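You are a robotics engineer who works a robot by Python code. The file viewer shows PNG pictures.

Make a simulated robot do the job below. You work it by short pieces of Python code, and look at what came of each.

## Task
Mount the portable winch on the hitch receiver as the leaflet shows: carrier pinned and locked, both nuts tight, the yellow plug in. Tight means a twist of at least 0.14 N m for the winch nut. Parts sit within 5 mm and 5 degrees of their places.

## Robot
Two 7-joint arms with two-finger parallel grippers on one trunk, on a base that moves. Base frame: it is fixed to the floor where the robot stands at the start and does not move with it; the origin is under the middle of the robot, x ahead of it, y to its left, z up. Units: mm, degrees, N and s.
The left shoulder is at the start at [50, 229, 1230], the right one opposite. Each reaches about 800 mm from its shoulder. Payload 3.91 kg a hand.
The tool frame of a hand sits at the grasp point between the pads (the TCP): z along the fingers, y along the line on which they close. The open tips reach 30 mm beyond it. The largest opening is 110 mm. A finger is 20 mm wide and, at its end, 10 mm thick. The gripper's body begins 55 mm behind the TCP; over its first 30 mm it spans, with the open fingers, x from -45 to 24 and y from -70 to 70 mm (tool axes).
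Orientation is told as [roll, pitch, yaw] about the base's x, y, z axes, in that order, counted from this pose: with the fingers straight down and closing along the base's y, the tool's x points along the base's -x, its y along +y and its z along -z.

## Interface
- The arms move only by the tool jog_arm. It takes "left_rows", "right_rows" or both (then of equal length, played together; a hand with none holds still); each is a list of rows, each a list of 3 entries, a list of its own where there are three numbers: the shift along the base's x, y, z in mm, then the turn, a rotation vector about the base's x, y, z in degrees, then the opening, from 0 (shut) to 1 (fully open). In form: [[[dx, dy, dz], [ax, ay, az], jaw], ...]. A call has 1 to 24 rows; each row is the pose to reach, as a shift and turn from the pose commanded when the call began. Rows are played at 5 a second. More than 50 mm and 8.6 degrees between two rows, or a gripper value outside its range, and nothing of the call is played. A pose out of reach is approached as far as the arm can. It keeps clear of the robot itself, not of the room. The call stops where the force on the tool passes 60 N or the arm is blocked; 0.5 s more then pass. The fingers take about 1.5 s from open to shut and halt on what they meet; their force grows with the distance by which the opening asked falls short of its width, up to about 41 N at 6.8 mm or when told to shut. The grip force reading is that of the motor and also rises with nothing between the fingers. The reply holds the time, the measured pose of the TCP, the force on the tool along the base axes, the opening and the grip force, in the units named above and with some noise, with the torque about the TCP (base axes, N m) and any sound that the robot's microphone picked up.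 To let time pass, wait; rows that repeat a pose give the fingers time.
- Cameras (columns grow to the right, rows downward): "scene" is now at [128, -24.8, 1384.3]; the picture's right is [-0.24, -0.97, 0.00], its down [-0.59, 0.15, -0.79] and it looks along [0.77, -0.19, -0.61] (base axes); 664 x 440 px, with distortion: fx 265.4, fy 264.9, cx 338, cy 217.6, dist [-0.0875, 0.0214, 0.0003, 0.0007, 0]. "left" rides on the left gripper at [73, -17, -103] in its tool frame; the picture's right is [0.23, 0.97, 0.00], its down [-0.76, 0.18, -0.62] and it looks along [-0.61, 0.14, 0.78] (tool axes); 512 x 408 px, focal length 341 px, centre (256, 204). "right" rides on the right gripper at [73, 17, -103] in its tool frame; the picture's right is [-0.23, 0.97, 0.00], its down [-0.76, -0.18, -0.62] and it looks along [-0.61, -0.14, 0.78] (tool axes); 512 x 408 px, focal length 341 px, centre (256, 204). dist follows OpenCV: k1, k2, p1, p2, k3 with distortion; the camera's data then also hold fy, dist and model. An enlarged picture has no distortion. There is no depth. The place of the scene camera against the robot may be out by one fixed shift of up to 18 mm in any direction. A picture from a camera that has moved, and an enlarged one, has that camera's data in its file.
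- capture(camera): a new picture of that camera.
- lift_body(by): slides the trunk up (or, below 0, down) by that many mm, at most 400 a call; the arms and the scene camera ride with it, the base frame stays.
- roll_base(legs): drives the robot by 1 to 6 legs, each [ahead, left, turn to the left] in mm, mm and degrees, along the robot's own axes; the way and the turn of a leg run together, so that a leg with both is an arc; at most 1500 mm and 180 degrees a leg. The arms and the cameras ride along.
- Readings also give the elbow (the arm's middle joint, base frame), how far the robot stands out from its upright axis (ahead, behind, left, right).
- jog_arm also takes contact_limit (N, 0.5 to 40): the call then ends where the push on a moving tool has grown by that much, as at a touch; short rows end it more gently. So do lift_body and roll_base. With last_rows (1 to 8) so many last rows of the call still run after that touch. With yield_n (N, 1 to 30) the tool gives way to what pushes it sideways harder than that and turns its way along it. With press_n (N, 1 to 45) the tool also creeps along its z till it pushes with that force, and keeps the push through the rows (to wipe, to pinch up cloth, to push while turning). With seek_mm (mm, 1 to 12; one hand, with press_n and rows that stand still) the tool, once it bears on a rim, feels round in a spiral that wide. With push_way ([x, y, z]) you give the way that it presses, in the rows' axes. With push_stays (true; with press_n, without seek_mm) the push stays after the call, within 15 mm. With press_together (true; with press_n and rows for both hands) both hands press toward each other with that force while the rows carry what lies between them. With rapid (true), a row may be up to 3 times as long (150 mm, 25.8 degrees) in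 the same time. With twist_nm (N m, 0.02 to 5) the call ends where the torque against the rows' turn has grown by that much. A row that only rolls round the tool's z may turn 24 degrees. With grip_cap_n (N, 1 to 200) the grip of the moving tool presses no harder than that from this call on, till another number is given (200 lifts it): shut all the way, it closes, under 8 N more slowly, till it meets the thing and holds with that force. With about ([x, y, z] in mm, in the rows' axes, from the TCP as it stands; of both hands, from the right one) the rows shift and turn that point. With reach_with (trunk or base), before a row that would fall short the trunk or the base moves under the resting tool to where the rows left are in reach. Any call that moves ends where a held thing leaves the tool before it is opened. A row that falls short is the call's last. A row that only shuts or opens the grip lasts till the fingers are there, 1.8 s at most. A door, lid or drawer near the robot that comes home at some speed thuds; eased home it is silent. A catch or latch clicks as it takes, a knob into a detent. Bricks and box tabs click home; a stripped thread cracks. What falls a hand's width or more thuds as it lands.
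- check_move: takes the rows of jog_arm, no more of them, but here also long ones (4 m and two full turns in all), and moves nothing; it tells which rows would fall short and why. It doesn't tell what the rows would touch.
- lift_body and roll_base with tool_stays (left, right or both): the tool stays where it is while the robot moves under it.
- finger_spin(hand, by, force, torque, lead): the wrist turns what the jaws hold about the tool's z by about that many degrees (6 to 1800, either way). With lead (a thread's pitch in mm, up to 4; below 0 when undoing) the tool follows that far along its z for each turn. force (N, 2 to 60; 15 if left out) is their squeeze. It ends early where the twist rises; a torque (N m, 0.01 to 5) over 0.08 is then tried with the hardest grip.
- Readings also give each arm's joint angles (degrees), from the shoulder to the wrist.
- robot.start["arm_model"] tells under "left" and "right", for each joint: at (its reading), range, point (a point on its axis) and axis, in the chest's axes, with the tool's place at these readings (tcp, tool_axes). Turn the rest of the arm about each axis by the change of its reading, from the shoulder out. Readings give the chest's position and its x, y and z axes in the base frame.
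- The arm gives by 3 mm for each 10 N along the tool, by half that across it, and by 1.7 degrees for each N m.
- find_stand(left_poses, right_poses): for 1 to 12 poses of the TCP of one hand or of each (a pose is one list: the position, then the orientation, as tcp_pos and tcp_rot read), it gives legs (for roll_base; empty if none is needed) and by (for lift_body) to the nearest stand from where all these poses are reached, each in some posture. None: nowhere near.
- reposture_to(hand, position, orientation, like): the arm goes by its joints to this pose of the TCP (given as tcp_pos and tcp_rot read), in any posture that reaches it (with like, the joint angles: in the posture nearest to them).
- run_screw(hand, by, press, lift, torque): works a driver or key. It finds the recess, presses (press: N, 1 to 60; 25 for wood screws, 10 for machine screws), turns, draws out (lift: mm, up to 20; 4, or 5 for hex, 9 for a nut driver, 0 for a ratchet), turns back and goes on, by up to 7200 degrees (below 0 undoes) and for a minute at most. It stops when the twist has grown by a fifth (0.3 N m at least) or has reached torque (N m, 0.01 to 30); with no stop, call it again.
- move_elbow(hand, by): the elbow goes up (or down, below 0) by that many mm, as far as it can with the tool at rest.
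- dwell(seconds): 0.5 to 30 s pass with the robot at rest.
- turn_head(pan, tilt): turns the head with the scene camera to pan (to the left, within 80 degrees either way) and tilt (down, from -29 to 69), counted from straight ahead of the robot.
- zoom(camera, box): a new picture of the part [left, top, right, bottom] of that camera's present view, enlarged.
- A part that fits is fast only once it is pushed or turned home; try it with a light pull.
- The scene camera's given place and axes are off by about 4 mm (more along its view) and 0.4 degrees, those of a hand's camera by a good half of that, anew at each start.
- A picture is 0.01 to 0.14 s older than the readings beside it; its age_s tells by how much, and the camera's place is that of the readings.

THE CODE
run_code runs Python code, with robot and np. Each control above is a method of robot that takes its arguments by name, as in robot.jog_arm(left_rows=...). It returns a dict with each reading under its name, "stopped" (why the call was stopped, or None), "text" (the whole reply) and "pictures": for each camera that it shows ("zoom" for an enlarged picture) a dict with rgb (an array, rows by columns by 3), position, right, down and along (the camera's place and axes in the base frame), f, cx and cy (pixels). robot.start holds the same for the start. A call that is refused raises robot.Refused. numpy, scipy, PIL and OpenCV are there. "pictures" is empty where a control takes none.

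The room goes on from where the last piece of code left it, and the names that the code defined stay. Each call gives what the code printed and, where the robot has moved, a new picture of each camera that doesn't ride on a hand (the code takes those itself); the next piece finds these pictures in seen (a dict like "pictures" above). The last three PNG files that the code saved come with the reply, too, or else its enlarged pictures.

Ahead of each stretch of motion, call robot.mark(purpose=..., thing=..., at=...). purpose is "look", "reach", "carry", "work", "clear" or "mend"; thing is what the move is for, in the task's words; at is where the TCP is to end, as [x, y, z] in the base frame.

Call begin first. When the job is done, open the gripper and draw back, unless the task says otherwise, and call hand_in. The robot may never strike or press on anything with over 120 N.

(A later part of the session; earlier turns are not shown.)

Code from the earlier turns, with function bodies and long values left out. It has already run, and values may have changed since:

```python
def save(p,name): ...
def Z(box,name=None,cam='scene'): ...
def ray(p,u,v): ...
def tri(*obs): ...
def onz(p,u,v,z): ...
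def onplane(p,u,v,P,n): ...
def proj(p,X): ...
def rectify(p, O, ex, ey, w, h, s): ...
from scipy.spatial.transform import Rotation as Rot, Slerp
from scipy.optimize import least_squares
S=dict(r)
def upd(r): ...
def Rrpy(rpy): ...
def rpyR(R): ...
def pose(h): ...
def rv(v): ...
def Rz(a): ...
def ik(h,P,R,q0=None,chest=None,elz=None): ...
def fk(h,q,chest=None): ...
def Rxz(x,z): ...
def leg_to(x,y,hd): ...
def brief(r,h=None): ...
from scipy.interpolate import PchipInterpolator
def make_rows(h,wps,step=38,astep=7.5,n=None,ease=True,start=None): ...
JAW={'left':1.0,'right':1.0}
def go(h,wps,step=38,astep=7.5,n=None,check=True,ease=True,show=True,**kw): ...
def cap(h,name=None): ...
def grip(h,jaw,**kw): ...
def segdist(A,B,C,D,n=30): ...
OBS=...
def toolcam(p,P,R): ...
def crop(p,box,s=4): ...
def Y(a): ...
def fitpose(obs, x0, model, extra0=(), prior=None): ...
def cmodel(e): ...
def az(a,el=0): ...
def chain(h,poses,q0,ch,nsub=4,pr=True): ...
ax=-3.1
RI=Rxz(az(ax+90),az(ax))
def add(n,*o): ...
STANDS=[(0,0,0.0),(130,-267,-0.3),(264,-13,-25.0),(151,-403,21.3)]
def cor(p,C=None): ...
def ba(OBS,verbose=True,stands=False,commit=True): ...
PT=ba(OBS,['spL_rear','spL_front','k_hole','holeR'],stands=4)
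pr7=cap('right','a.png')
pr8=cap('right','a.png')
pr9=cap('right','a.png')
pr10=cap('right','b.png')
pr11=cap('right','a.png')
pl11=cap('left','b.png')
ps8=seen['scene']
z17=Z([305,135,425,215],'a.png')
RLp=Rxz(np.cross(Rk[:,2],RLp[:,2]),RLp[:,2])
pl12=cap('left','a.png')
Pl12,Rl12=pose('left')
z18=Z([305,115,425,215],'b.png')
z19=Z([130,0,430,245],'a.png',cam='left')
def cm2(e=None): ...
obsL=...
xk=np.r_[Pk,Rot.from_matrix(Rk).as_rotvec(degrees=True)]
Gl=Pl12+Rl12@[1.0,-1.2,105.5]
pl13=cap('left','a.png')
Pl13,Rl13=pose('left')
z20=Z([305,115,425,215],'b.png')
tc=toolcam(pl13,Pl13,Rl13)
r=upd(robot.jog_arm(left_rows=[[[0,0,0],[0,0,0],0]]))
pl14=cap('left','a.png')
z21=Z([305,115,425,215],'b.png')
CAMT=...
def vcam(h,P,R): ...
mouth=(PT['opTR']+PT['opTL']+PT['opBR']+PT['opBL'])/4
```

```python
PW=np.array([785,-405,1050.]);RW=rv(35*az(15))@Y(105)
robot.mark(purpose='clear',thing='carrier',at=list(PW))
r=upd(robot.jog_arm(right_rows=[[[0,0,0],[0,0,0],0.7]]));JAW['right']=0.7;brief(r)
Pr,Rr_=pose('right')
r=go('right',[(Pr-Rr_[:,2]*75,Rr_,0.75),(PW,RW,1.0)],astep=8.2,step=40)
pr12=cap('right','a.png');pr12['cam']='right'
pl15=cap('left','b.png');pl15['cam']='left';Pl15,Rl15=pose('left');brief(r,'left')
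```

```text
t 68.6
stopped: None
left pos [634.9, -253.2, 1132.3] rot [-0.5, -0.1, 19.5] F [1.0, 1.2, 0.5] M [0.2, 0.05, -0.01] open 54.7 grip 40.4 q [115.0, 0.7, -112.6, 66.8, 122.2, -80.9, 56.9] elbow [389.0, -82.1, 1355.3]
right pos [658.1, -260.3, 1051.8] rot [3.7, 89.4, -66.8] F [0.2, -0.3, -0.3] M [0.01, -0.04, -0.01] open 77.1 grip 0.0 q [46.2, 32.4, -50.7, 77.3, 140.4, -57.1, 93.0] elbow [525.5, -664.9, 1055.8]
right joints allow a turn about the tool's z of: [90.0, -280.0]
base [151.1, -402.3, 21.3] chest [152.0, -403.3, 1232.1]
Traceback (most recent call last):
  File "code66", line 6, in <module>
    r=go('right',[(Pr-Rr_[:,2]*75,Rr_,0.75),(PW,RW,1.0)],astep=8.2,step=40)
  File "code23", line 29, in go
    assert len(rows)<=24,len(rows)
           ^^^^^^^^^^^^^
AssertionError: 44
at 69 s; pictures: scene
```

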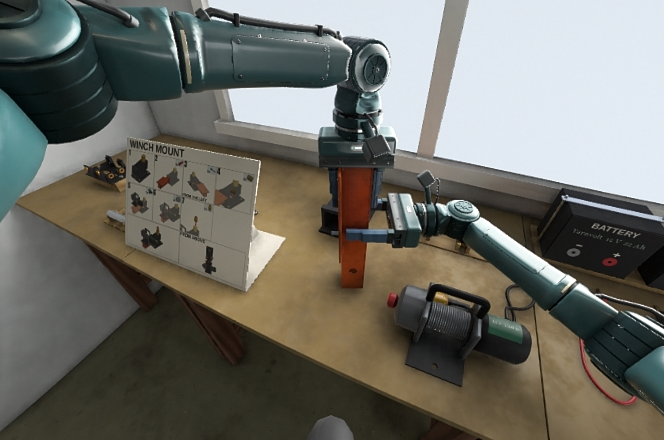

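```python
def make_rows(h,wps,step=38,astep=7.5,n=None,ease=True,start=None):
    P0,Rc=pose(h) if start is None else start
    Ps=[P0]+[np.array(w[0],float) for w in wps];Rs=Rot.from_matrix([Rc]+[w[1] for w in wps]);Js=[JAW[h]]+[w[2] for w in wps]
    s=[0]
    for i in range(1,len(Ps)):
        a=np.degrees((Rs[i]*Rs[i-1].inv()).magnitude());s.append(s[-1]+max(np.linalg.norm(Ps[i]-Ps[i-1])/step,a/astep,1e-3))
    Q=Rs.as_quat()
    for i in range(1,len(Q)):
        if Q[i]@Q[i-1]<0: Q[i]=-Q[i]
    f=PchipInterpolator(s,np.column_stack([np.array(Ps)-P0,Q,Js]))
    t=np.linspace(0,s[-1],600);D=f(t);rr=Rot.from_quat(D[:,3:7])
    m=np.r_[0,np.cumsum(np.maximum(np.linalg.norm(np.diff(D[:,:3],axis=0),axis=1)/step,np.degrees((rr[1:]*rr[:-1].inv()).magnitude())/astep)+1e-9)]
    if n: N=n;ramp=min(2,N/3) if ease else 0
    else:
        ramp=min(2.0,max(0,24-np.ceil(m[-1]))) if ease else 0
        if m[-1]<3: ramp=min(ramp,1.0)
        N=max(1,int(np.ceil(m[-1]+ramp)))
    tt=np.linspace(0,N,2001);v=np.clip(np.minimum(tt,N-tt)/ramp,0,1) if ramp>0 else np.ones_like(tt)
    c=np.r_[0,np.cumsum((v[1:]+v[:-1])/2)];c/=c[-1]
    X=f(np.interp(np.interp(np.arange(1,N+1),tt,c)*m[-1],m,t))
    V=(Rot.from_quat(X[:,3:7])*Rs[0].inv()).as_rotvec(degrees=True)
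    return [[[round(float(a),2) for a in x[:3]],[round(float(a),3) for a in v_],float(np.clip(x[7],0,1))] for x,v_ in zip(X,V)]
Pr,Rr_=pose('right')
print(np.degrees(Rot.from_matrix(RW@Rr_.T).magnitude()))
r=go('right',[(Pr-Rr_[:,2]*70,Rr_,0.75),(PW,RW,1.0)],astep=8.4,step=40)
pr12=cap('right','a.png');pr12['cam']='right'
pl15=cap('left','b.png');pl15['cam']='left';Pl15,Rl15=pose('left');brief(S,'left')
```

```text
177.86740206844865
NOT MOVED: right hand would fall short: row 8, 9, 10, 11, 12, 13, 14, 15, 16, 17, 18, 19, 20, 21, 22, 23, 24 (row 8: joint 6 at its end (1 is at the shoulder); short by 4.0 mm and 5.0 degrees; another posture of the arm reaches the last pose; with reach_with the robot looks for a place from which the rows are in reach)
t 68.6
stopped: None
left pos [634.9, -253.2, 1132.3] rot [-0.5, -0.1, 19.5] F [1.0, 1.2, 0.5] M [0.2, 0.05, -0.01] open 54.7 grip 40.4 q [115.0, 0.7, -112.6, 66.8, 122.2, -80.9, 56.9] elbow [389.0, -82.1, 1355.3]
right joints allow a turn about the tool's z of: [90.0, -280.0]
base [151.1, -402.3, 21.3] chest [152.0, -403.3, 1232.1]
at 69 s; pictures: scene, a.png, b.png
```

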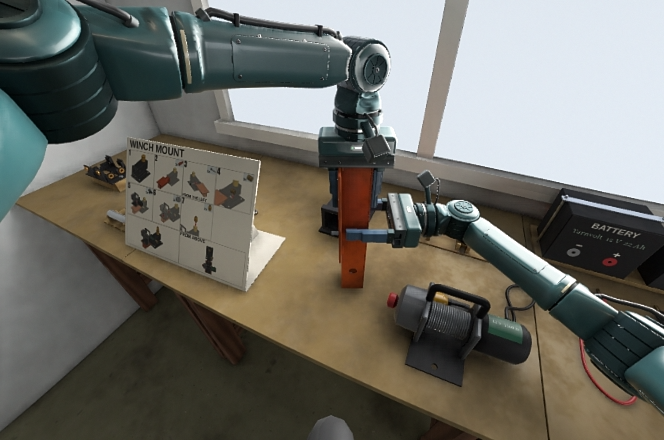

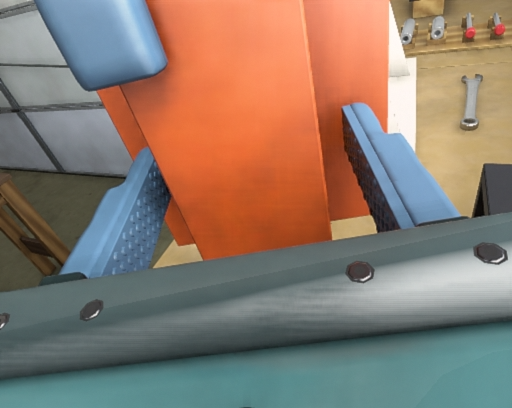

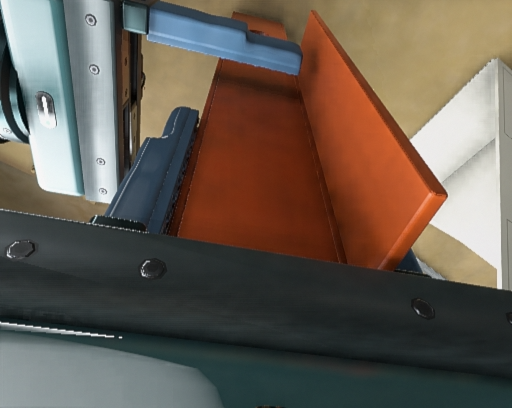

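```python
RW=rv(35*az(15))@Y(92)
v=Rot.from_matrix(RW@Rr_.T).as_rotvec(degrees=True);print(v,np.linalg.norm(v),v@Rr_[:,2])
r=go('right',[(Pr-Rr_[:,2]*70,Rr_,0.75),(PW,RW,1.0)],astep=8.2,step=40)
pr12=cap('right','a.png');pr12['cam']='right'
pl15=cap('left','b.png');pl15['cam']='left';Pl15,Rl15=pose('left');brief(S,'left')
```

```text
[  35.35411231 -143.17707238   76.89482218] 166.3201761359733 -147.56167908428503
NOT MOVED: right hand would fall short: row 9, 10, 11, 12, 13, 14, 15, 16, 17, 18, 19 (row 9: joint 6 at its end (1 is at the shoulder); short by 4.0 mm and 4.0 degrees; another posture of the arm reaches the last pose; with reach_with the robot looks for a place from which the rows are in reach)
t 68.6
stopped: None
left pos [634.9, -253.2, 1132.3] rot [-0.5, -0.1, 19.5] F [1.0, 1.2, 0.5] M [0.2, 0.05, -0.01] open 54.7 grip 40.4 q [115.0, 0.7, -112.6, 66.8, 122.2, -80.9, 56.9] elbow [389.0, -82.1, 1355.3]
right joints allow a turn about the tool's z of: [90.0, -280.0]
base [151.1, -402.3, 21.3] chest [152.0, -403.3, 1232.1]
at 69 s; pictures: scene, a.png, b.png
```

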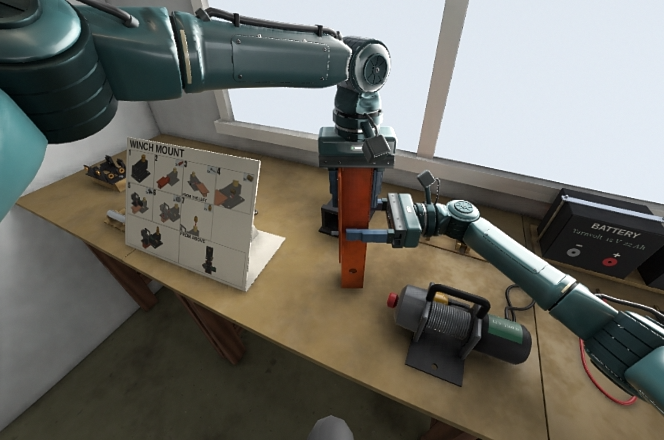

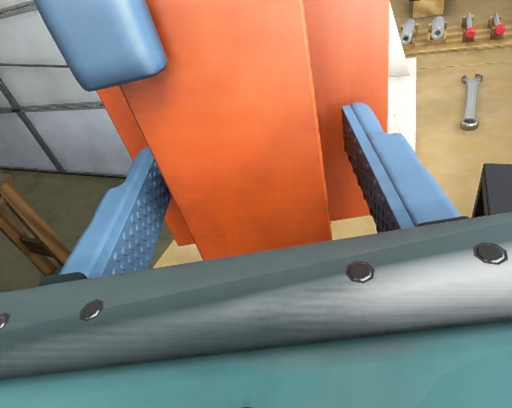

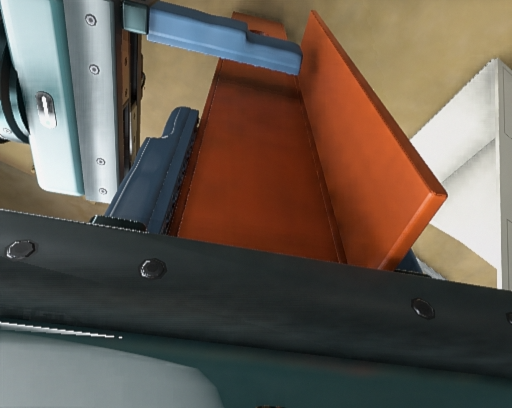

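```python
def swingtwist(Ra,Rb,twsign=None):
    za_,zb2=Ra[:,2],Rb[:,2];axv=np.cross(za_,zb2);ang=np.degrees(np.arctan2(np.linalg.norm(axv),za_@zb2));axv=axv/(np.linalg.norm(axv)+1e-12)
    T=(rv(axv*ang)@Ra).T@Rb;tw=np.degrees(np.arctan2(T[1,0],T[0,0]))
    if twsign and np.sign(tw)!=twsign: tw+=360*twsign
    return (lambda t,u=None: rv(axv*ang*t)@Ra@Rz(tw*(t if u is None else u))),ang,tw
fR,ang,tw=swingtwist(Rr_,RW,-1);print(ang,tw)
Pa=Pr-Rr_[:,2]*70
wp=[(Pa,Rr_,0.75)]+[(Pa+(PW-Pa)*t,fR(t),0.75+0.25*t) for t in(0.25,0.5,0.75,1)]
r=go('right',wp,astep=8.3,step=40)
pr12=cap('right','a.png');pr12['cam']='right'
pl15=cap('left','b.png');pl15['cam']='left';Pl15,Rl15=pose('left');brief(S,'left')
```

```text
54.52572772365817 -164.60085917958597
24 rows
t 73.9
stopped: None
right pos [784.5, -404.5, 1049.9] rot [8.3, -33.7, 89.9] F [0.2, -0.1, 0.7] M [-0.03, -0.02, -0.02] open 110.2 grip 0.0 q [68.1, 37.9, -51.9, 63.9, 94.7, -87.7, -51.0] elbow [569.2, -677.7, 1148.4]
right joints allow a turn about the tool's z of: [220.0, -120.0]
base [151.1, -402.3, 21.3] chest [151.7, -401.6, 1231.5]
t 73.9
stopped: None
left pos [634.9, -253.1, 1132.3] rot [-0.5, -0.1, 19.5] F [1.6, 0.0, -0.6] M [0.21, 0.1, -0.06] open 54.7 grip 40.8 q [115.1, 0.7, -112.6, 66.7, 122.3, -81.1, 56.8] elbow [385.8, -84.9, 1358.4]
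right joints allow a turn about the tool's z of: [220.0, -120.0]
base [151.1, -402.3, 21.3] chest [151.7, -401.6, 1231.5]
at 74 s; pictures: scene, a.png, b.png
```

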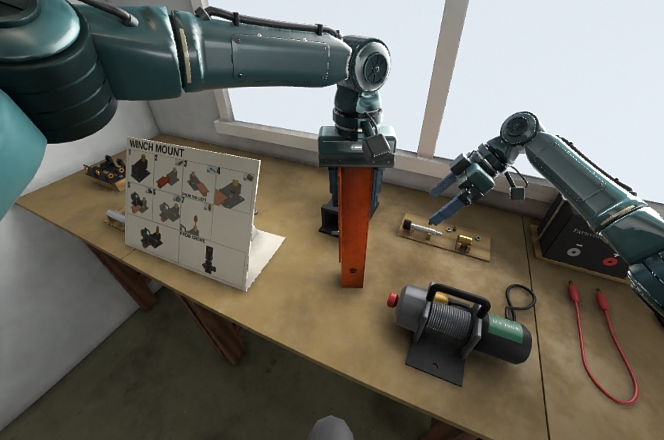

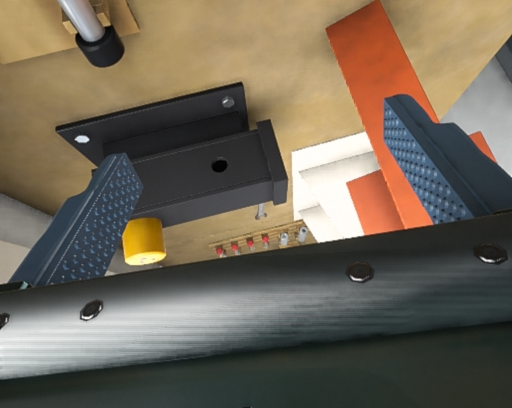

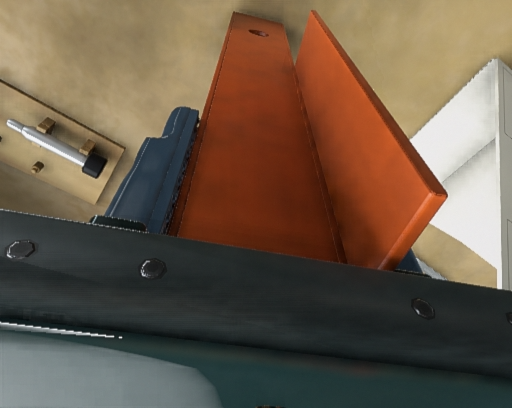

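```python
Pl,Rl=pose('left');TIP=np.array([-16.5,-2.7,274.8])
def Rlp(yaw,pit): return Y(yaw)@rv([pit,0,0])
print((Rlp(ax-90,-90)).round(2),RI.round(2))
tip0=Pl+Rl@TIP;print(tip0)
tipE=mouth-30*az(ax)+[0,0,6]
keys=[(tip0+[0,0,14],12,0),([662,-238,884],-30,-7),([675,-215,900],-62,-25),([692,-185,920],-84,-52),([708,-166,937],-91,-75),(tipE,ax-90,-90)]
wp=[(np.array(t)-Rlp(y,p)@TIP,Rlp(y,p),0) for t,y,p in keys]
rows=make_rows('left',wp,step=34,astep=7.5);print(len(rows),robot.check_move(left_rows=rows)['text'])
q=None
for row in rows:
    P=Pl+row[0];R=rv(row[1])@Rl;o=ik('left',P,R,q0=q);q=o[0]
    cs=np.array([P+R@(TIP+[x,y,0]) for y in(-25,25) for x in(-25,25)])
    print(P.round(),'minz %.0f maxx %.0f'%(cs[:,2].min(),cs[:,0].max()),o[0],o[1],o[2],(P+R@[73,-17,-103]).round())
```

```text
[[ 0.05  0.    1.  ]
 [ 1.   -0.   -0.05]
 [ 0.    1.   -0.  ]] [[ 0.05 -0.    1.  ]
 [ 1.    0.   -0.05]
 [ 0.    1.    0.  ]]
[ 652.60734149 -252.23765423  857.5632416 ]
24 left hand would fall short: row 18, 19, 20, 21, 22, 23, 24 (row 18: joint 4 at its end (1 is at the shoulder); short by 20.0 mm and 5.0 degrees; another posture of the arm reaches the last pose; with reach_with the robot looks for a place from which the rows are in reach)
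[ 635. -253. 1136.] minz 861 maxx 684 [ 115.    0. -112.   66.  122.  -82.   55.] 0.0 [ 387.  -84. 1357.] [ 571. -291. 1239.]
[ 636. -253. 1146.] minz 871 maxx 682 [ 115.   -0. -111.   65.  122.  -84.   49.] 0.0 [ 387.  -86. 1358.] [ 568. -285. 1249.]
[ 636. -253. 1150.] minz 875 maxx 680 [ 115.   -0. -110.   64.  121.  -85.   42.] 0.0 [ 387.  -87. 1358.] [ 564. -278. 1253.]
[ 635. -254. 1153.] minz 877 maxx 679 [ 115.   -1. -109.   64.  120.  -86.   36.] 0.0 [ 387.  -89. 1358.] [ 561. -271. 1255.]
[ 635. -255. 1155.] minz 879 maxx 683 [ 115.   -1. -109.   65.  118.  -86.   29.] 0.0 [ 388.  -90. 1358.] [ 559. -264. 1256.]
[ 634. -256. 1156.] minz 880 maxx 687 [ 116.   -1. -108.   65.  117.  -87.   23.] 0.0 [ 387.  -90. 1359.] [ 557. -257. 1257.]
[ 633. -256. 1157.] minz 881 maxx 692 [ 116.   -1. -108.   66.  115.  -87.   17.] 0.0 [ 387.  -90. 1361.] [ 555. -251. 1257.]
[ 632. -256. 1157.] minz 881 maxx 697 [ 116.   -1. -107.   68.  114.  -86.   11.] 0.0 [ 385.  -89. 1362.] [ 554. -244. 1257.]
[ 625. -256. 1157.] minz 881 maxx 700 [ 117.    1. -107.   73.  111.  -85.    8.] 0.0 [ 381.  -83. 1368.] [ 547. -238. 1255.]
[ 613. -256. 1156.] minz 882 maxx 702 [ 118.    3. -107.   80.  108.  -83.    6.] 0.0 [ 374.  -73. 1374.] [ 533. -233. 1252.]
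[ 599. -255. 1154.] minz 883 maxx 703 [ 120.    6. -107.   88.  104.  -80.    5.] 0.0 [ 365.  -62. 1382.] [ 517. -227. 1248.]
[ 582. -255. 1152.] minz 886 maxx 705 [ 122.    8. -107.   96.  100.  -78.    6.] 0.0 [ 355.  -51. 1390.] [ 498. -222. 1242.]
[ 564. -254. 1150.] minz 890 maxx 707 [ 124.   11. -108.  105.   94.  -75.    8.] 0.0 [ 344.  -41. 1398.] [ 478. -216. 1235.]
[ 545. -246. 1143.] minz 893 maxx 709 [ 125.   14. -109.  114.   87.  -72.   11.] 0.0 [ 331.  -26. 1403.] [ 455. -204. 1223.]
[ 525. -233. 1132.] minz 894 maxx 709 [ 126.   18. -111.  124.   77.  -70.   15.] 0.0 [ 318.   -7. 1402.] [ 432. -185. 1205.]
[ 505. -217. 1118.] minz 895 maxx 709 [ 125.   23. -115.  134.   64.  -70.   20.] 0.0 [ 305.   15. 1394.] [ 410. -163. 1183.]
[ 486. -201. 1102.] minz 897 maxx 709 [ 123.   28. -119.  142.   48.  -71.   24.] 0.0 [ 296.   37. 1377.] [ 389. -141. 1159.]
[ 472. -186. 1085.] minz 902 maxx 711 [ 84.  40. -93. 144.  30. -90.  -1.] 16.9 [ 283.   90. 1205.] [ 372. -121. 1131.]
[ 458. -171. 1062.] minz 906 maxx 712 [ 43.  43. -68. 144.   4. -85. -25.] 33.6 [ 202.   76. 1063.] [ 356. -102. 1097.]
[ 448. -156. 1036.] minz 910 maxx 712 [  0.  43. -40. 144. -15. -55. -41.] 25.0 [ 57.  24. 996.] [ 345.  -84. 1058.]
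[ 444. -144. 1008.] minz 913 maxx 715 [-11.  47. -35. 143. -25. -43. -35.] 0.0 [  13.   27. 1014.] [ 341.  -69. 1018.]
[ 445. -135.  978.] minz 916 maxx 720 [-22.  40. -26. 135. -39. -23. -29.] 0.0 [-24. -19. 999.] [343. -57. 974.]
[ 448. -129.  954.] minz 918 maxx 723 [-28.  26. -17. 126. -45.  -5. -31.] 0.0 [-41. -88. 976.] [348. -51. 940.]
[ 449. -128.  946.] minz 918 maxx 724 [-29.  22. -14. 123. -46.   1. -32.] 0.0 [ -40. -111.  969.] [350. -49. 929.]
at 74 s; pictures: scene
```

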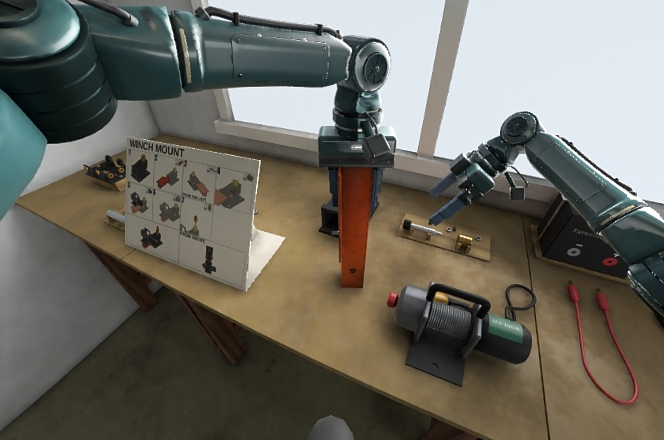

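```python
chN=[S['chest position'][0]-90,S['chest position'][1],S['chest position'][2],21.3]
keys=[([590,-240,880],-20,-6),([630,-218,888],-58,-23),([675,-188,900],-84,-50),([708,-166,925],-91,-75),(tipE,ax-90,-90)]
wp=[(np.array(t)-Rlp(y,p)@TIP,Rlp(y,p),0) for t,y,p in keys]
st=(Pl+[-90,0,18],Rl)
rows=make_rows('left',wp,step=34,astep=7.5,start=st);print(len(rows))
q=None
for row in rows:
    P=st[0]+row[0];R=rv(row[1])@Rl;o=ik('left',P,R,q0=q,chest=chN);q=o[0]
    cs=np.array([P+R@(TIP+[x,y,0]) for y in(-25,25) for x in(-25,25)])
    print(P.round(),'minz %.0f maxx %.0f'%(cs[:,2].min(),cs[:,0].max()),o[0],o[1],o[2],(P+R@[73,-17,-103]).round())
```

```text
24
[ 547. -253. 1151.] minz 876 maxx 596 [ 116.   -1. -111.   64.  123.  -84.   54.] 0.0 [ 295.  -88. 1361.] [ 482. -291. 1254.]
[ 552. -255. 1152.] minz 877 maxx 600 [ 115.   -2. -111.   62.  122.  -85.   48.] 0.0 [ 298.  -93. 1357.] [ 484. -287. 1254.]
[ 558. -256. 1153.] minz 877 maxx 603 [ 115.   -3. -110.   59.  121.  -86.   40.] 0.0 [ 302. -100. 1354.] [ 486. -281. 1255.]
[ 562. -257. 1153.] minz 878 maxx 606 [ 114.   -4. -110.   57.  120.  -87.   33.] 0.0 [ 304. -106. 1352.] [ 487. -275. 1255.]
[ 564. -258. 1154.] minz 877 maxx 613 [ 114.   -5. -110.   56.  119.  -88.   26.] 0.0 [ 306. -111. 1351.] [ 488. -269. 1255.]
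[ 565. -259. 1154.] minz 877 maxx 619 [ 114.   -6. -110.   56.  117.  -88.   19.] 0.0 [ 306. -114. 1351.] [ 488. -263. 1254.]
[ 565. -259. 1153.] minz 877 maxx 625 [ 115.   -6. -110.   58.  116.  -88.   13.] 0.0 [ 306. -114. 1353.] [ 487. -257. 1254.]
[ 562. -259. 1153.] minz 877 maxx 631 [ 116.   -5. -110.   61.  114.  -86.    9.] 0.0 [ 303. -111. 1358.] [ 482. -251. 1252.]
[ 557. -259. 1151.] minz 876 maxx 638 [ 117.   -4. -110.   66.  111.  -84.    5.] 0.0 [ 298. -104. 1364.] [ 476. -245. 1248.]
[ 550. -259. 1149.] minz 876 maxx 645 [ 118.   -2. -110.   72.  108.  -81.    3.] 0.0 [ 293.  -96. 1370.] [ 468. -239. 1244.]
[ 543. -260. 1146.] minz 877 maxx 653 [ 119.    0. -110.   79.  105.  -78.    2.] 0.0 [ 287.  -87. 1376.] [ 459. -234. 1238.]
[ 534. -260. 1143.] minz 878 maxx 661 [ 121.    2. -111.   85.  100.  -75.    1.] 0.0 [ 280.  -78. 1383.] [ 449. -228. 1232.]
[ 523. -256. 1137.] minz 879 maxx 669 [ 122.    5. -112.   93.   94.  -71.    2.] 0.0 [ 271.  -66. 1390.] [ 435. -219. 1222.]
[ 510. -246. 1127.] minz 878 maxx 675 [ 123.    9. -114.  103.   86.  -67.    5.] 0.0 [ 260.  -47. 1393.] [ 420. -203. 1207.]
[ 496. -231. 1115.] minz 877 maxx 680 [ 123.   13. -116.  112.   76.  -63.    8.] 0.0 [ 249.  -26. 1392.] [ 403. -182. 1188.]
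[ 482. -215. 1101.] minz 877 maxx 685 [ 122.   18. -119.  120.   63.  -61.   13.] 0.0 [ 238.   -2. 1383.] [ 388. -159. 1167.]
[ 469. -199. 1085.] minz 879 maxx 691 [ 119.   23. -123.  127.   47.  -62.   18.] 0.0 [ 229.   22. 1365.] [ 373. -137. 1142.]
[ 460. -184. 1067.] minz 884 maxx 699 [ 114.   27. -126.  131.   29.  -64.   22.] 0.0 [ 223.   45. 1338.] [ 361. -119. 1113.]
[ 452. -170. 1045.] minz 889 maxx 705 [ 108.   32. -131.  134.   10.  -68.   26.] 0.0 [ 215.   65. 1302.] [ 351. -100. 1080.]
[ 446. -156. 1021.] minz 894 maxx 710 [ 101.   35. -135.  133.   -9.  -70.   30.] 0.0 [ 207.   79. 1267.] [ 343.  -84. 1043.]
[ 444. -144.  997.] minz 901 maxx 715 [  94.   37. -139.  128.  -26.  -72.   35.] 0.0 [ 201.   86. 1234.] [ 341.  -69. 1006.]
[ 445. -135.  972.] minz 909 maxx 721 [  87.   36. -141.  121.  -40.  -76.   41.] 0.0 [ 202.   84. 1203.] [344. -58. 968.]
[ 448. -129.  952.] minz 916 maxx 723 [  82.   34. -142.  115.  -48.  -79.   45.] 0.0 [ 205.   78. 1179.] [348. -51. 939.]
[ 449. -128.  946.] minz 918 maxx 724 [  80.   34. -142.  112.  -50.  -80.   47.] 0.0 [ 207.   75. 1171.] [350. -49. 929.]
at 74 s; pictures: none, as the robot has not moved
```

```python
robot.mark(purpose='carry',thing='carrier',at=[449,-128,946])
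r=upd(robot.jog_arm(left_rows=[[[0,0,6],[0,0,0],0],[[0,0,15],[0,0,0],0],[[0,0,21],[0,0,0],0]]));brief(r,'left')
x,y,hd=S['robot x, y, heading']
r=upd(robot.roll_base(legs=[leg_to(x-90,y,hd)]));brief(r)
pl16=cap('left');pl16['cam']='left'
d=np.abs(pl16['rgb'][150:230,400:470].astype(int)-pl15['rgb'][150:230,400:470].astype(int)).mean()
if r['stopped'] is None and S['left_opening']>53:
    r=go('left',wp,step=34,astep=7.5)
pl17=cap('left','a.png');pl17['cam']='left';Pl17,Rl17=pose('left')
pr13=cap('right','b.png');pr13['cam']='right'
STANDS.append((S['chest position'][0],S['chest position'][1],S['robot x, y, heading'][2]))
for p in (pr7,pr8,pr9,pr10,pr11,pl11,ps8,z17,z18,z19,z20,z21,pl12,pl13,pl14,pl15,pr12): p['st']=3
```

```text
t 75.0
stopped: None
left pos [634.8, -252.0, 1154.2] rot [-0.9, 0.4, 19.4] F [0.9, 0.0, -20.3] M [-0.27, 0.3, 0.01] open 54.7 grip 41.0 q [116.3, 0.7, -110.6, 64.9, 123.2, -84.1, 55.9] elbow [381.1, -85.0, 1361.2]
left joints allow a turn about the tool's z of: [230.0, -130.0]
base [151.1, -402.3, 21.3] chest [153.5, -402.3, 1231.4]
t 76.6
stopped: None
left pos [545.5, -252.1, 1153.9] rot [-0.6, -0.2, 19.5] F [0.1, 0.2, -21.0] M [-0.28, 0.27, 0.01] open 54.7 grip 41.0 q [116.6, 0.7, -110.8, 65.5, 122.7, -83.7, 56.4] elbow [293.8, -83.5, 1364.9]
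right pos [696.0, -404.3, 1049.4] rot [8.5, -33.3, 89.5] F [-0.6, -0.4, -0.3] M [-0.01, 0.0, 0.0] open 110.2 grip 0.2 q [68.4, 37.7, -52.1, 63.7, 94.5, -88.0, -50.7] elbow [480.4, -673.5, 1148.4]
base [63.5, -401.6, 20.9] chest [63.1, -402.6, 1231.5]
24 rows
t 82.1
stopped: None
left pos [446.9, -126.4, 941.0] rot [87.1, 0.9, -93.2] F [0.5, -0.1, -21.9] M [0.5, 1.85, -0.01] open 54.8 grip 40.7 q [68.4, 44.7, -124.7, 114.4, -54.5, -67.0, 35.6] elbow [149.7, 97.7, 1135.1]
left joints allow a turn about the tool's z of: [220.0, -140.0]
base [63.3, -401.6, 20.9] chest [61.9, -402.0, 1229.2]
at 82 s; pictures: scene, a.png, b.png
```

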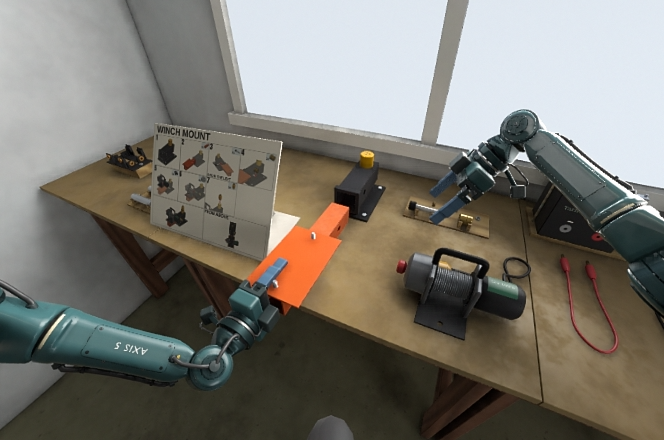

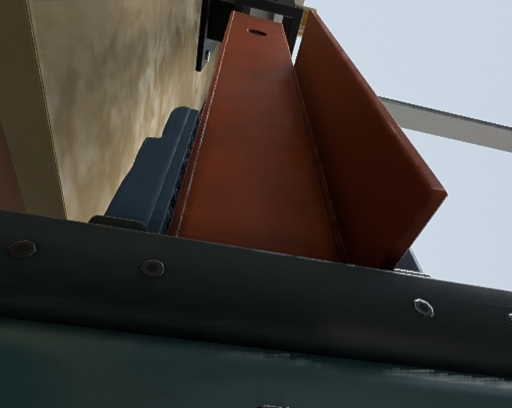

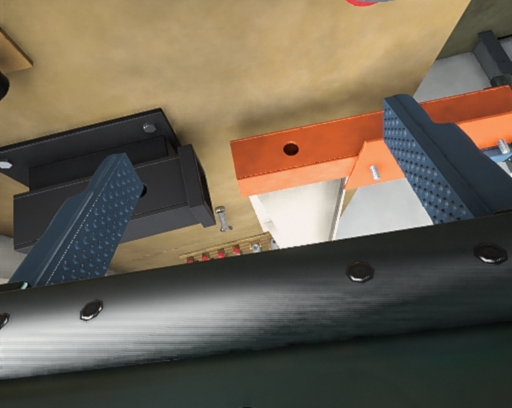

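```python
r=upd(robot.dwell(seconds=1.5));brief(r,'left')
Pl18,Rl18=pose('left')
z22=Z([180,0,340,110],'a.png',cam='left');z22['cam']='left'
z23=Z([130,90,330,250],'b.png',cam='right');z23['cam']='right'
z24=Z([295,150,405,250],'c.png');z24['cam']='scene'
```

```text
t 83.6
stopped: None
left pos [446.8, -126.5, 940.6] rot [86.9, 1.0, -93.0] F [-0.3, -0.1, -20.6] M [0.53, 1.87, -0.02] open 54.8 grip 40.7 q [68.4, 44.7, -124.7, 114.4, -54.4, -67.0, 35.5] elbow [149.7, 97.7, 1135.1]
base [63.3, -401.6, 20.9] chest [61.9, -402.0, 1229.2]
at 84 s; pictures: scene, a.png, b.png, c.png
```

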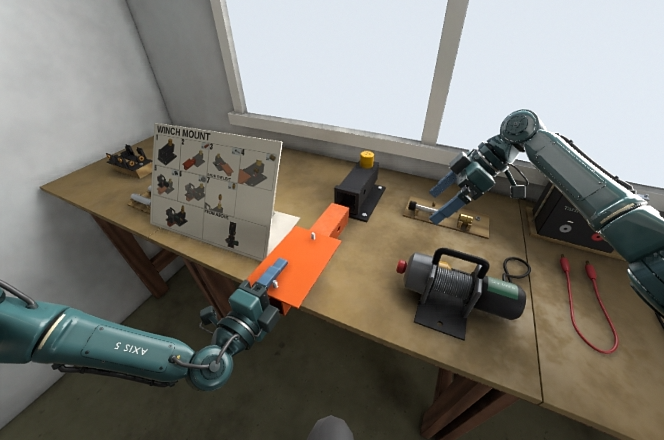

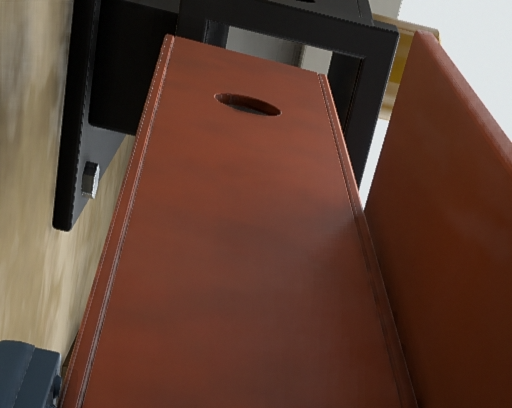

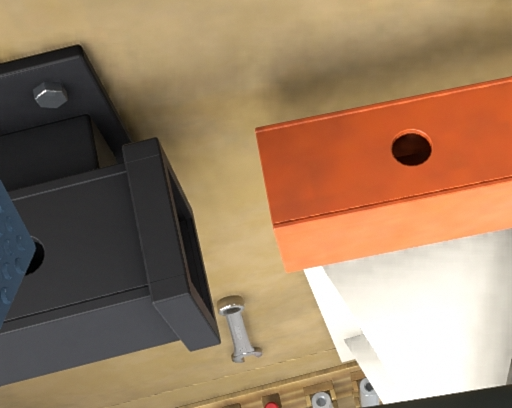

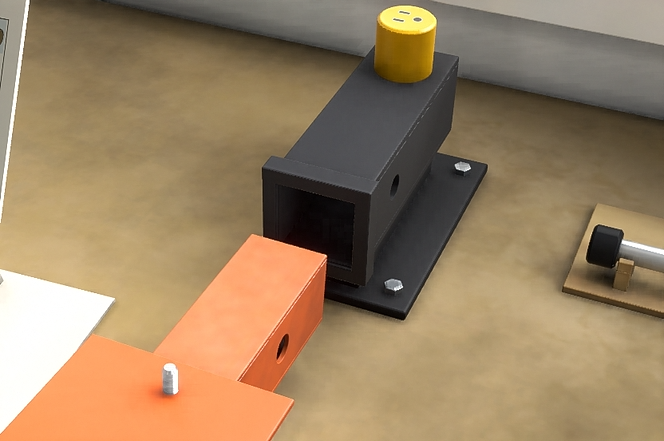

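```python
for p in (z22,z23,z24,pl17,pr13): p['st']=4
add('colFL',(z22,398,29),(z23,220,343),(z24,262,168));add('opTL',(z22,364,57),(z24,277,185));add('opBL',(z22,206,19))
add('colbotR',(z23,158,139),(z24,367,285));add('colFR',(z23,188,292),(z24,371,194));add('colBR',(z23,153,301),(z24,378,181));add('colBL',(z23,190,351),(z24,271,156))
add('baseFR',(z23,81,46),(z24,405,313));add('boltFR',(z23,50,95),(z24,393,285));add('baseBR',(z24,488,163));add('boltBR',(z24,462,166));add('holeR',(z24,395,186),(pr12,219.5,165))
add('opTR',(z24,355,203));add('opBR',(z24,351,269));add('sockG',(z24,418,19.5));add('sockS1',(z24,399,20));add('sockS2',(z24,405,12))
add('colbotR',(pr12,270,120));add('baseFR',(pr12,242,83));add('baseBR',(pr12,56,127));add('colFL',(pr12,287,203));add('boltBR',(pr12,82,139))
PT=ba(OBS,['colFL','colFR','colBL','colBR','colbotR','opTL','opTR','opBL','opBR','baseFR','baseBR','baseFL','baseBL','holeR','sockG','rearL','rearR'],stands=4)
def rmodel(e):
    c,t,o,hx,bf,bl,bw,bz,L,w=e
    return dict(colFL=[0,c,c],colFR=[0,-c,c],colBL=[t,c,c],colBR=[t,-c,c],colbotR=[0,-c,-c],opTL=[0,o,o],opTR=[0,-o,o],opBL=[0,o,-o],opBR=[0,-o,-o],holeR=[hx,-w,0],
        baseFR=[bf,-bw,bz],baseFL=[bf,bw,bz],baseBR=[bl,-bw,bz],baseBL=[bl,bw,bz],rearL=[L,w,w],rearR=[L,-w,w])
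re0=[37,14,26.5,70,18,218,59,-68,200,32]
obsRv=[(p,n,u,v) for n in rmodel(re0) for p,u,v in OBS[n]]
Pv,Rv,rex,err=fitpose(obsRv,np.r_[mouth,0,0,-3.1],rmodel,re0,prior=lambda x:[x[3]*30,x[4]*30])
print(Pv.round(1),Rot.from_matrix(Rv).as_rotvec(degrees=True).round(2),rex.round(1),err.mean(),err.max())
RM={k:Pv+Rv@v for k,v in rmodel(rex).items()}
def local(p,pts):
    """tiny extra turn of a picture's camera so that known points match"""
    q=cor(p);M=np.column_stack([q['right'],q['down'],q['along']])
    def mk(x):
        s=dict(q);s['right'],s['down'],s['along']=(M@rv(x)).T;s.pop('cam');return s
    def f(x):
        s=mk(x);e=[]
        for X,u,v in pts:
            o,d=ray(s,u,v);w=X-o;e.extend(w-d*(w@d))
        return np.r_[e,x/np.array([1,1,.2])]
    s=least_squares(f,np.zeros(3));return mk(s.x),s.x.round(2),np.linalg.norm(s.fun[:-3].reshape(-1,3),axis=1).round(1)
LC={}
for nm,p in dict(z22=z22,z23=z23,z24=z24).items():
    LC[nm],a,e=local(p,[(RM[n],u,v) for n in RM if n.startswith(('col','op')) for pp,u,v in OBS[n] if pp is p]);print(nm,a,e)
obK=[(LC['z22'],'tipBL',167,35),(LC['z22'],'tipTL',327,76),(LC['z22'],'holeL',248,104),(LC['z22'],'pFtL',432,33),(cor(pl17),'pRtL',447,195),
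     (LC['z23'],'tipBR',256,128),(LC['z23'],'tipTR',273,223),(LC['z23'],'tipTL',286,272),(LC['z23'],'holeR',411,147),
     (LC['z24'],'tipTL',252,235),(LC['z24'],'tipTR',327,255),(LC['z24'],'holeR',282,349),(LC['z24'],'pFtL',92,335),(LC['z24'],'pFtR',294,399),(LC['z24'],'studF',169,367)]
obK[4][0].pop('cam')
def cm3(e):
    M=cmodel([191.3,133,119,5]);M['studF']=np.array([e[1],0,e[2]]);M['holeL']=np.array([e[0],25.4,0]);M['holeR']=np.array([e[0],-25.4,0]);return M
Pk,Rk,kex,err=fitpose(obK,np.r_[400,-140,940,0,3,-3],cm3,[255.5,169.5,47.4])
print(Pk.round(1),Rot.from_matrix(Rk).as_euler('xyz',degrees=True).round(2),kex.round(1),err)
tip=Pk+Rk@[324.3,0,0];print('tip',tip.round(1),'in receiver',(Rv.T@(tip-Pv)).round(1),'kinematic',(Pl18+Rl18@TIP).round(1))
print('rel rot',Rot.from_matrix(Rv.T@Rk).as_euler('xyz',degrees=True).round(2))
```

```text
cost 80.2 {'scene': [-1.57, -1.88, 9.77, -0.32, 0.23, 0.42], 'left': [-2.78, -2.46, 3.0, -0.24, -0.35, 0.23], 'right': [0.93, -2.0, 0.41, 0.07, 0.04, -0.35], 'shift': [-4.7, -1.07, 5.38], 'st0': [0.53, 2.01, 0.2], 'st1': [0.66, 2.95, 0.09], 'st2': [0.67, 0.77, 0.09], 'st3': [0.57, 0.91, -0.05]}
colFL [ 757.5 -123.8  967.3] [0.7 1.1 0.9 0.2 0.6 0.6 0.3 0.9 0.9]
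colFR [ 753.7 -197.8  966.8] [1.1 0.7 0.7 0.6 0.3 0.1 0.2]
colBL [ 771.9 -125.   967.5] [0.6 1.1 1.  1.  0.9 0.8 0.8]
colBR [ 767.9 -198.2  967.1] [0.4 0.7 0.6 1.1 0.4 0.5 0.5]
colbotR [ 753.2 -197.8  894.6] [0.6 0.6 1.  1.2 0.3 1.  0.6]
opTL [ 756.3 -134.4  957.8] [0.7 1.6 0.9 0.4 1.4 1.1]
opTR [ 753.2 -187.8  958.2] [0.6 1.1 0.9 0.2 0.2]
opBL [ 755.8 -133.7  905.5] [0.9 1.3 0.6 0.9 0.4]
opBR [ 752.1 -187.5  906.4] [0.8 0.5 0.3 0.6 0.5]
baseFR [ 773.  -221.3  858.4] [1.3 0.9 1.8 1.2 3.1 1.9 2.  1.3]
baseBR [ 973.2 -233.1  858.8] [0.4 0.7 1.1 1.  1.7 2.5]
baseFL [ 777.6 -103.3  863.4] [1.8 1.7 1.1 0.5]
baseBL [ 980.  -114.5  859. ] [0.4 0.5 0.7]
holeR [ 820.  -195.9  930.4] [0.8 0.4 1.9 0.9 1.1]
sockG [ 919.1 -178.5 1002.9] [0.3 0.5 0.1 0.2 0.5]
rearL [ 955.2 -141.6  962.2] [0. 0.]
rearR [ 950.6 -204.4  963.1] [0.1 0.3 0.1]
[ 755.3 -160.8  930.9] [ 0.01  0.   -3.41] [ 36.7  14.3  26.6  65.9  21.3 221.3  59.5 -71.5 198.4  31.5] 0.9325842696629213 3.0
z22 [-0.07 -0.13  0.01] [0.8 0.7 0.2]
z23 [ 0.    0.08 -0.03] [0.3 0.6 0.4 0.6 0.8]
z24 [ 0.03 -0.02  0.11] [0.7 0.2 0.5 0.7 1.1 0.8 0.3 0.6]
[ 391.6 -137.3  935.4] [ 1.    2.83 -3.67] [258.9 170.4  47.1] [1.5 0.4 1.2 0.8 1.1 0.7 2.7 0.5 0.3 1.1 1.  0.8 0.1 1.8 0. ]
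tip [ 714.8 -158.1  919.4] in receiver [-40.6   0.3 -11.5] kinematic [ 719.8 -157.   922.8]
rel rot [ 0.99  2.82 -0.27]
at 84 s; pictures: none, as the robot has not moved
```

```python
def step_about(h,C,dC,rot,n,jaw=None,**kw):
    P,R=pose(h);jaw=JAW[h] if jaw is None else jaw;rows=[]
    for i in range(1,n+1):
        t=i/n;t=t if n<3 else t-0.3*np.sin(2*np.pi*t)/(2*np.pi)
        Q=rv(np.array(rot)*t);rows.append([list(C+np.array(dC)*t+Q@(P-C)-P),list(np.array(rot,float)*t),jaw])
    r=upd(robot.jog_arm(**{h+'_rows':rows},**kw));JAW[h]=jaw;brief(r,h);return r
rot=Rv@np.array([-1.0,-2.95,0.25])
r=step_about('left',tip,Rv@np.array([33.5,-0.3,11.5]),rot,5)
Pl19,Rl19=pose('left')
z25=Z([200,0,320,80],'a.png',cam='left');z25['cam']='left'
z26=Z([140,105,290,240],'b.png',cam='right');z26['cam']='right'
z27=Z([315,170,385,235],'c.png');z27['cam']='scene'
```

```text
t 85.6
stopped: None
left pos [479.8, -130.2, 938.6] rot [91.8, -0.9, -93.1] F [0.4, 0.3, -21.4] M [0.5, 1.91, 0.02] open 54.8 grip 40.6 q [66.0, 39.8, -121.3, 105.9, -57.7, -67.1, 41.3] elbow [167.0, 80.6, 1118.9]
left joints allow a turn about the tool's z of: [220.0, -140.0]
base [63.2, -401.6, 20.9] chest [61.9, -402.0, 1229.2]
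at 86 s; pictures: scene, a.png, b.png, c.png
```

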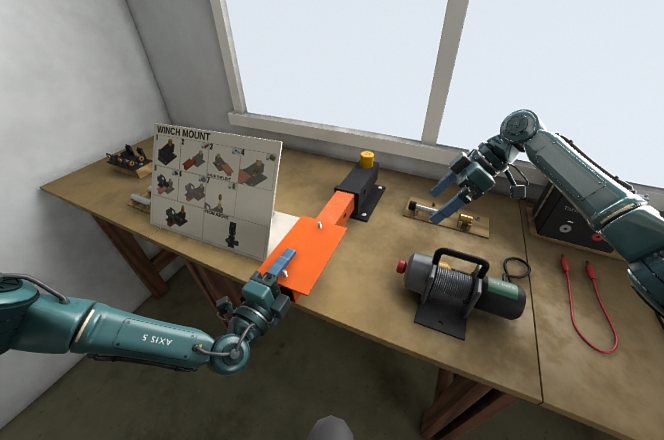

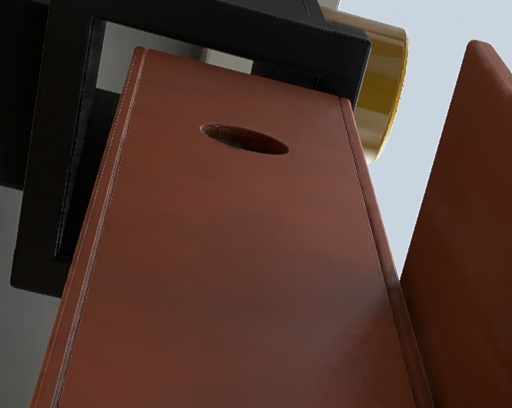

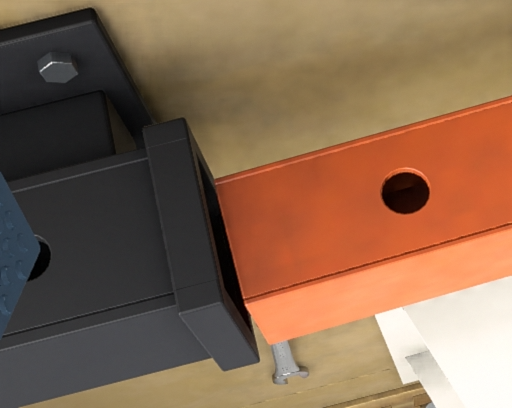

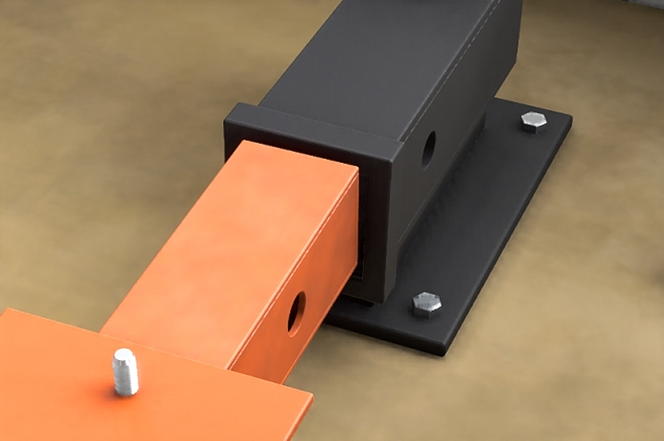

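```python
def relfit(sets,x0_):
    ob=[]
    for p,rpts,kpts in sets:
        q,a,e=local(p,[(RM[n],u,v) for n,u,v in rpts]);print(a,e)
        ob+=[(q,n,u,v) for n,u,v in kpts]
    Pk,Rk,_,err=fitpose(ob,x0_,lambda e:cm3(kex))
    tip=Pk+Rk@[324.3,0,0];rr=Rot.from_matrix(Rv.T@Rk).as_euler('xyz',degrees=True)
    print(err);print('tip in receiver',(Rv.T@(tip-Pv)).round(1),'rel rot',rr.round(2));return Pk,Rk,tip,rr
RM['colbotL']=Pv+Rv@[0,rex[0],-rex[0]]
Pk,Rk,tip,rr=relfit([(z25,[('colFL',371,41),('opTL',324,75),('opBL',93,15),('opBR',54,258),('colbotR',11,286)],[('tipBL',136,47),('tipTL',349,99),('holeL',245,139)]),
 (z26,[('colbotR',185,117),('colFR',221,301),('colFL',259,361),('colBR',179,313),('colBL',224,371)],[('tipBR',215,180),('tipTR',245,301),('tipTL',270,345),('holeR',405.5,190)]),
 (z27,[('colFR',392,162),('colFL',224,121),('colBR',403,142),('colBL',238,102),('colbotR',385,304)],[('tipTL',245,140),('tipTR',359,167),('holeR',297,314),('pFtL',8,308),('pFtR',313,394),('studF',123,355)])],np.r_[430,-140,930,0,-2,-3])
print('in tool',(Rl19.T@(tip-Pl19)).round(1),Rot.from_matrix(Rl19.T@Rk).as_matrix().round(3).tolist())
```

```text
[-0.08 -0.52 -0.02] [1.1 0.8 0.2 0.5 0.7]
[-0.01  0.06 -0.02] [0.6 0.5 0.4 0.7 0.5]
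[0.04 0.01 0.05] [0.1 0.4 0.7 0.3 0.7]
[0.5 1.2 0.2 0.9 1.1 0.7 0.2 0.5 0.5 0.7 0.5 0.5 0.9]
tip in receiver [-6.1 -1.   9.6] rel rot [-0.93 -1.65  0.25]
in tool [-16.7  -6.9 270.7] [[-0.001, 1.0, 0.0], [-0.003, -0.0, 1.0], [1.0, 0.001, 0.003]]
at 86 s; pictures: none, as the robot has not moved
```

```python
TIPc=Rl19.T@(tip-Pl19);RKt=Rl19.T@Rk
def krel():
    P,R=pose('left');t=P+R@TIPc;rr=Rot.from_matrix(Rv.T@R@RKt).as_euler('xyz',degrees=True);v=Rv.T@(t-Pv)
    print('tip in receiver',v.round(1),'rel rot',rr.round(2));return t,v,rr
r=step_about('left',tip,Rv@np.array([0,1.0,-9.6]),Rv@(-rr),3)
t,v,rr=krel()
z25=Z([200,0,320,80],'a.png',cam='left');z25['cam']='left'
z26=Z([140,105,290,240],'b.png',cam='right');z26['cam']='right'
z27=Z([315,170,385,235],'c.png');z27['cam']='scene'
```

```text
t 87.6
stopped: None
left pos [482.2, -128.9, 944.0] rot [90.6, -0.2, -93.3] F [-0.7, -0.3, -21.1] M [0.46, 1.89, 0.02] open 54.8 grip 41.2 q [67.2, 40.5, -121.3, 107.0, -56.1, -65.6, 39.9] elbow [164.8, 86.0, 1125.1]
left joints allow a turn about the tool's z of: [220.0, -140.0]
base [63.2, -401.6, 20.9] chest [62.0, -401.9, 1229.2]
tip in receiver [-3.8 -0.6  9.1] rel rot [-0.23 -0.45  0.03]
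at 88 s; pictures: scene, a.png, b.png, c.png
```

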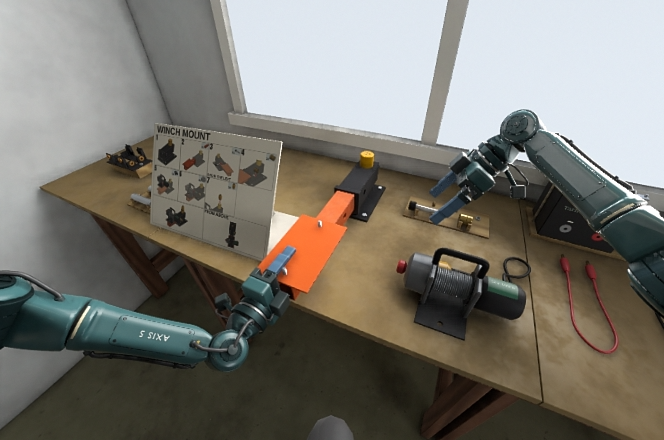

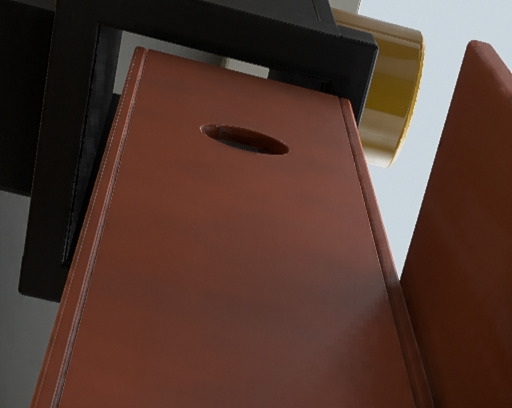

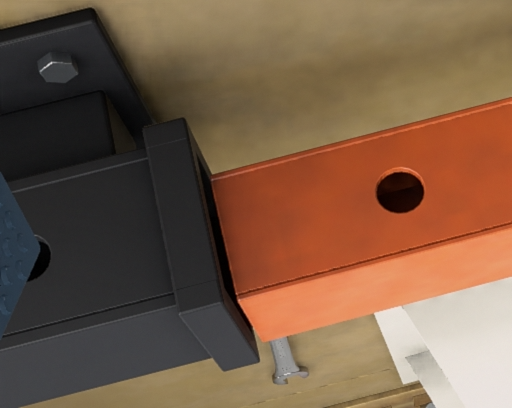

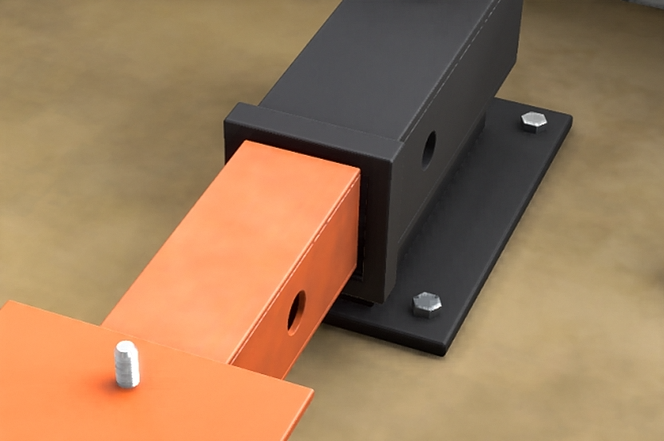

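```python
r=step_about('left',t,Rv@np.array([-1.0,0.6,-8.6]),Rv@(-rr*0.7),3)
t,v,rr=krel()
z25=Z([200,0,320,80],'a.png',cam='left');z25['cam']='left'
z26=Z([140,105,290,240],'b.png',cam='right');z26['cam']='right'
z27=Z([315,170,385,235],'c.png');z27['cam']='scene'
```

```text
t 88.7
stopped: None
left pos [482.3, -129.1, 935.6] rot [90.3, 0.3, -93.4] F [0.6, 0.3, -20.9] M [0.51, 1.78, 0.03] open 54.8 grip 40.7 q [66.6, 40.0, -121.6, 105.8, -56.7, -65.6, 40.4] elbow [168.7, 81.1, 1119.6]
left joints allow a turn about the tool's z of: [220.0, -140.0]
base [63.3, -401.6, 20.9] chest [62.1, -402.0, 1229.2]
tip in receiver [-3.8 -1.2 -0.8] rel rot [ 0.27 -0.15 -0.08]
at 89 s; pictures: scene, a.png, b.png, c.png
```

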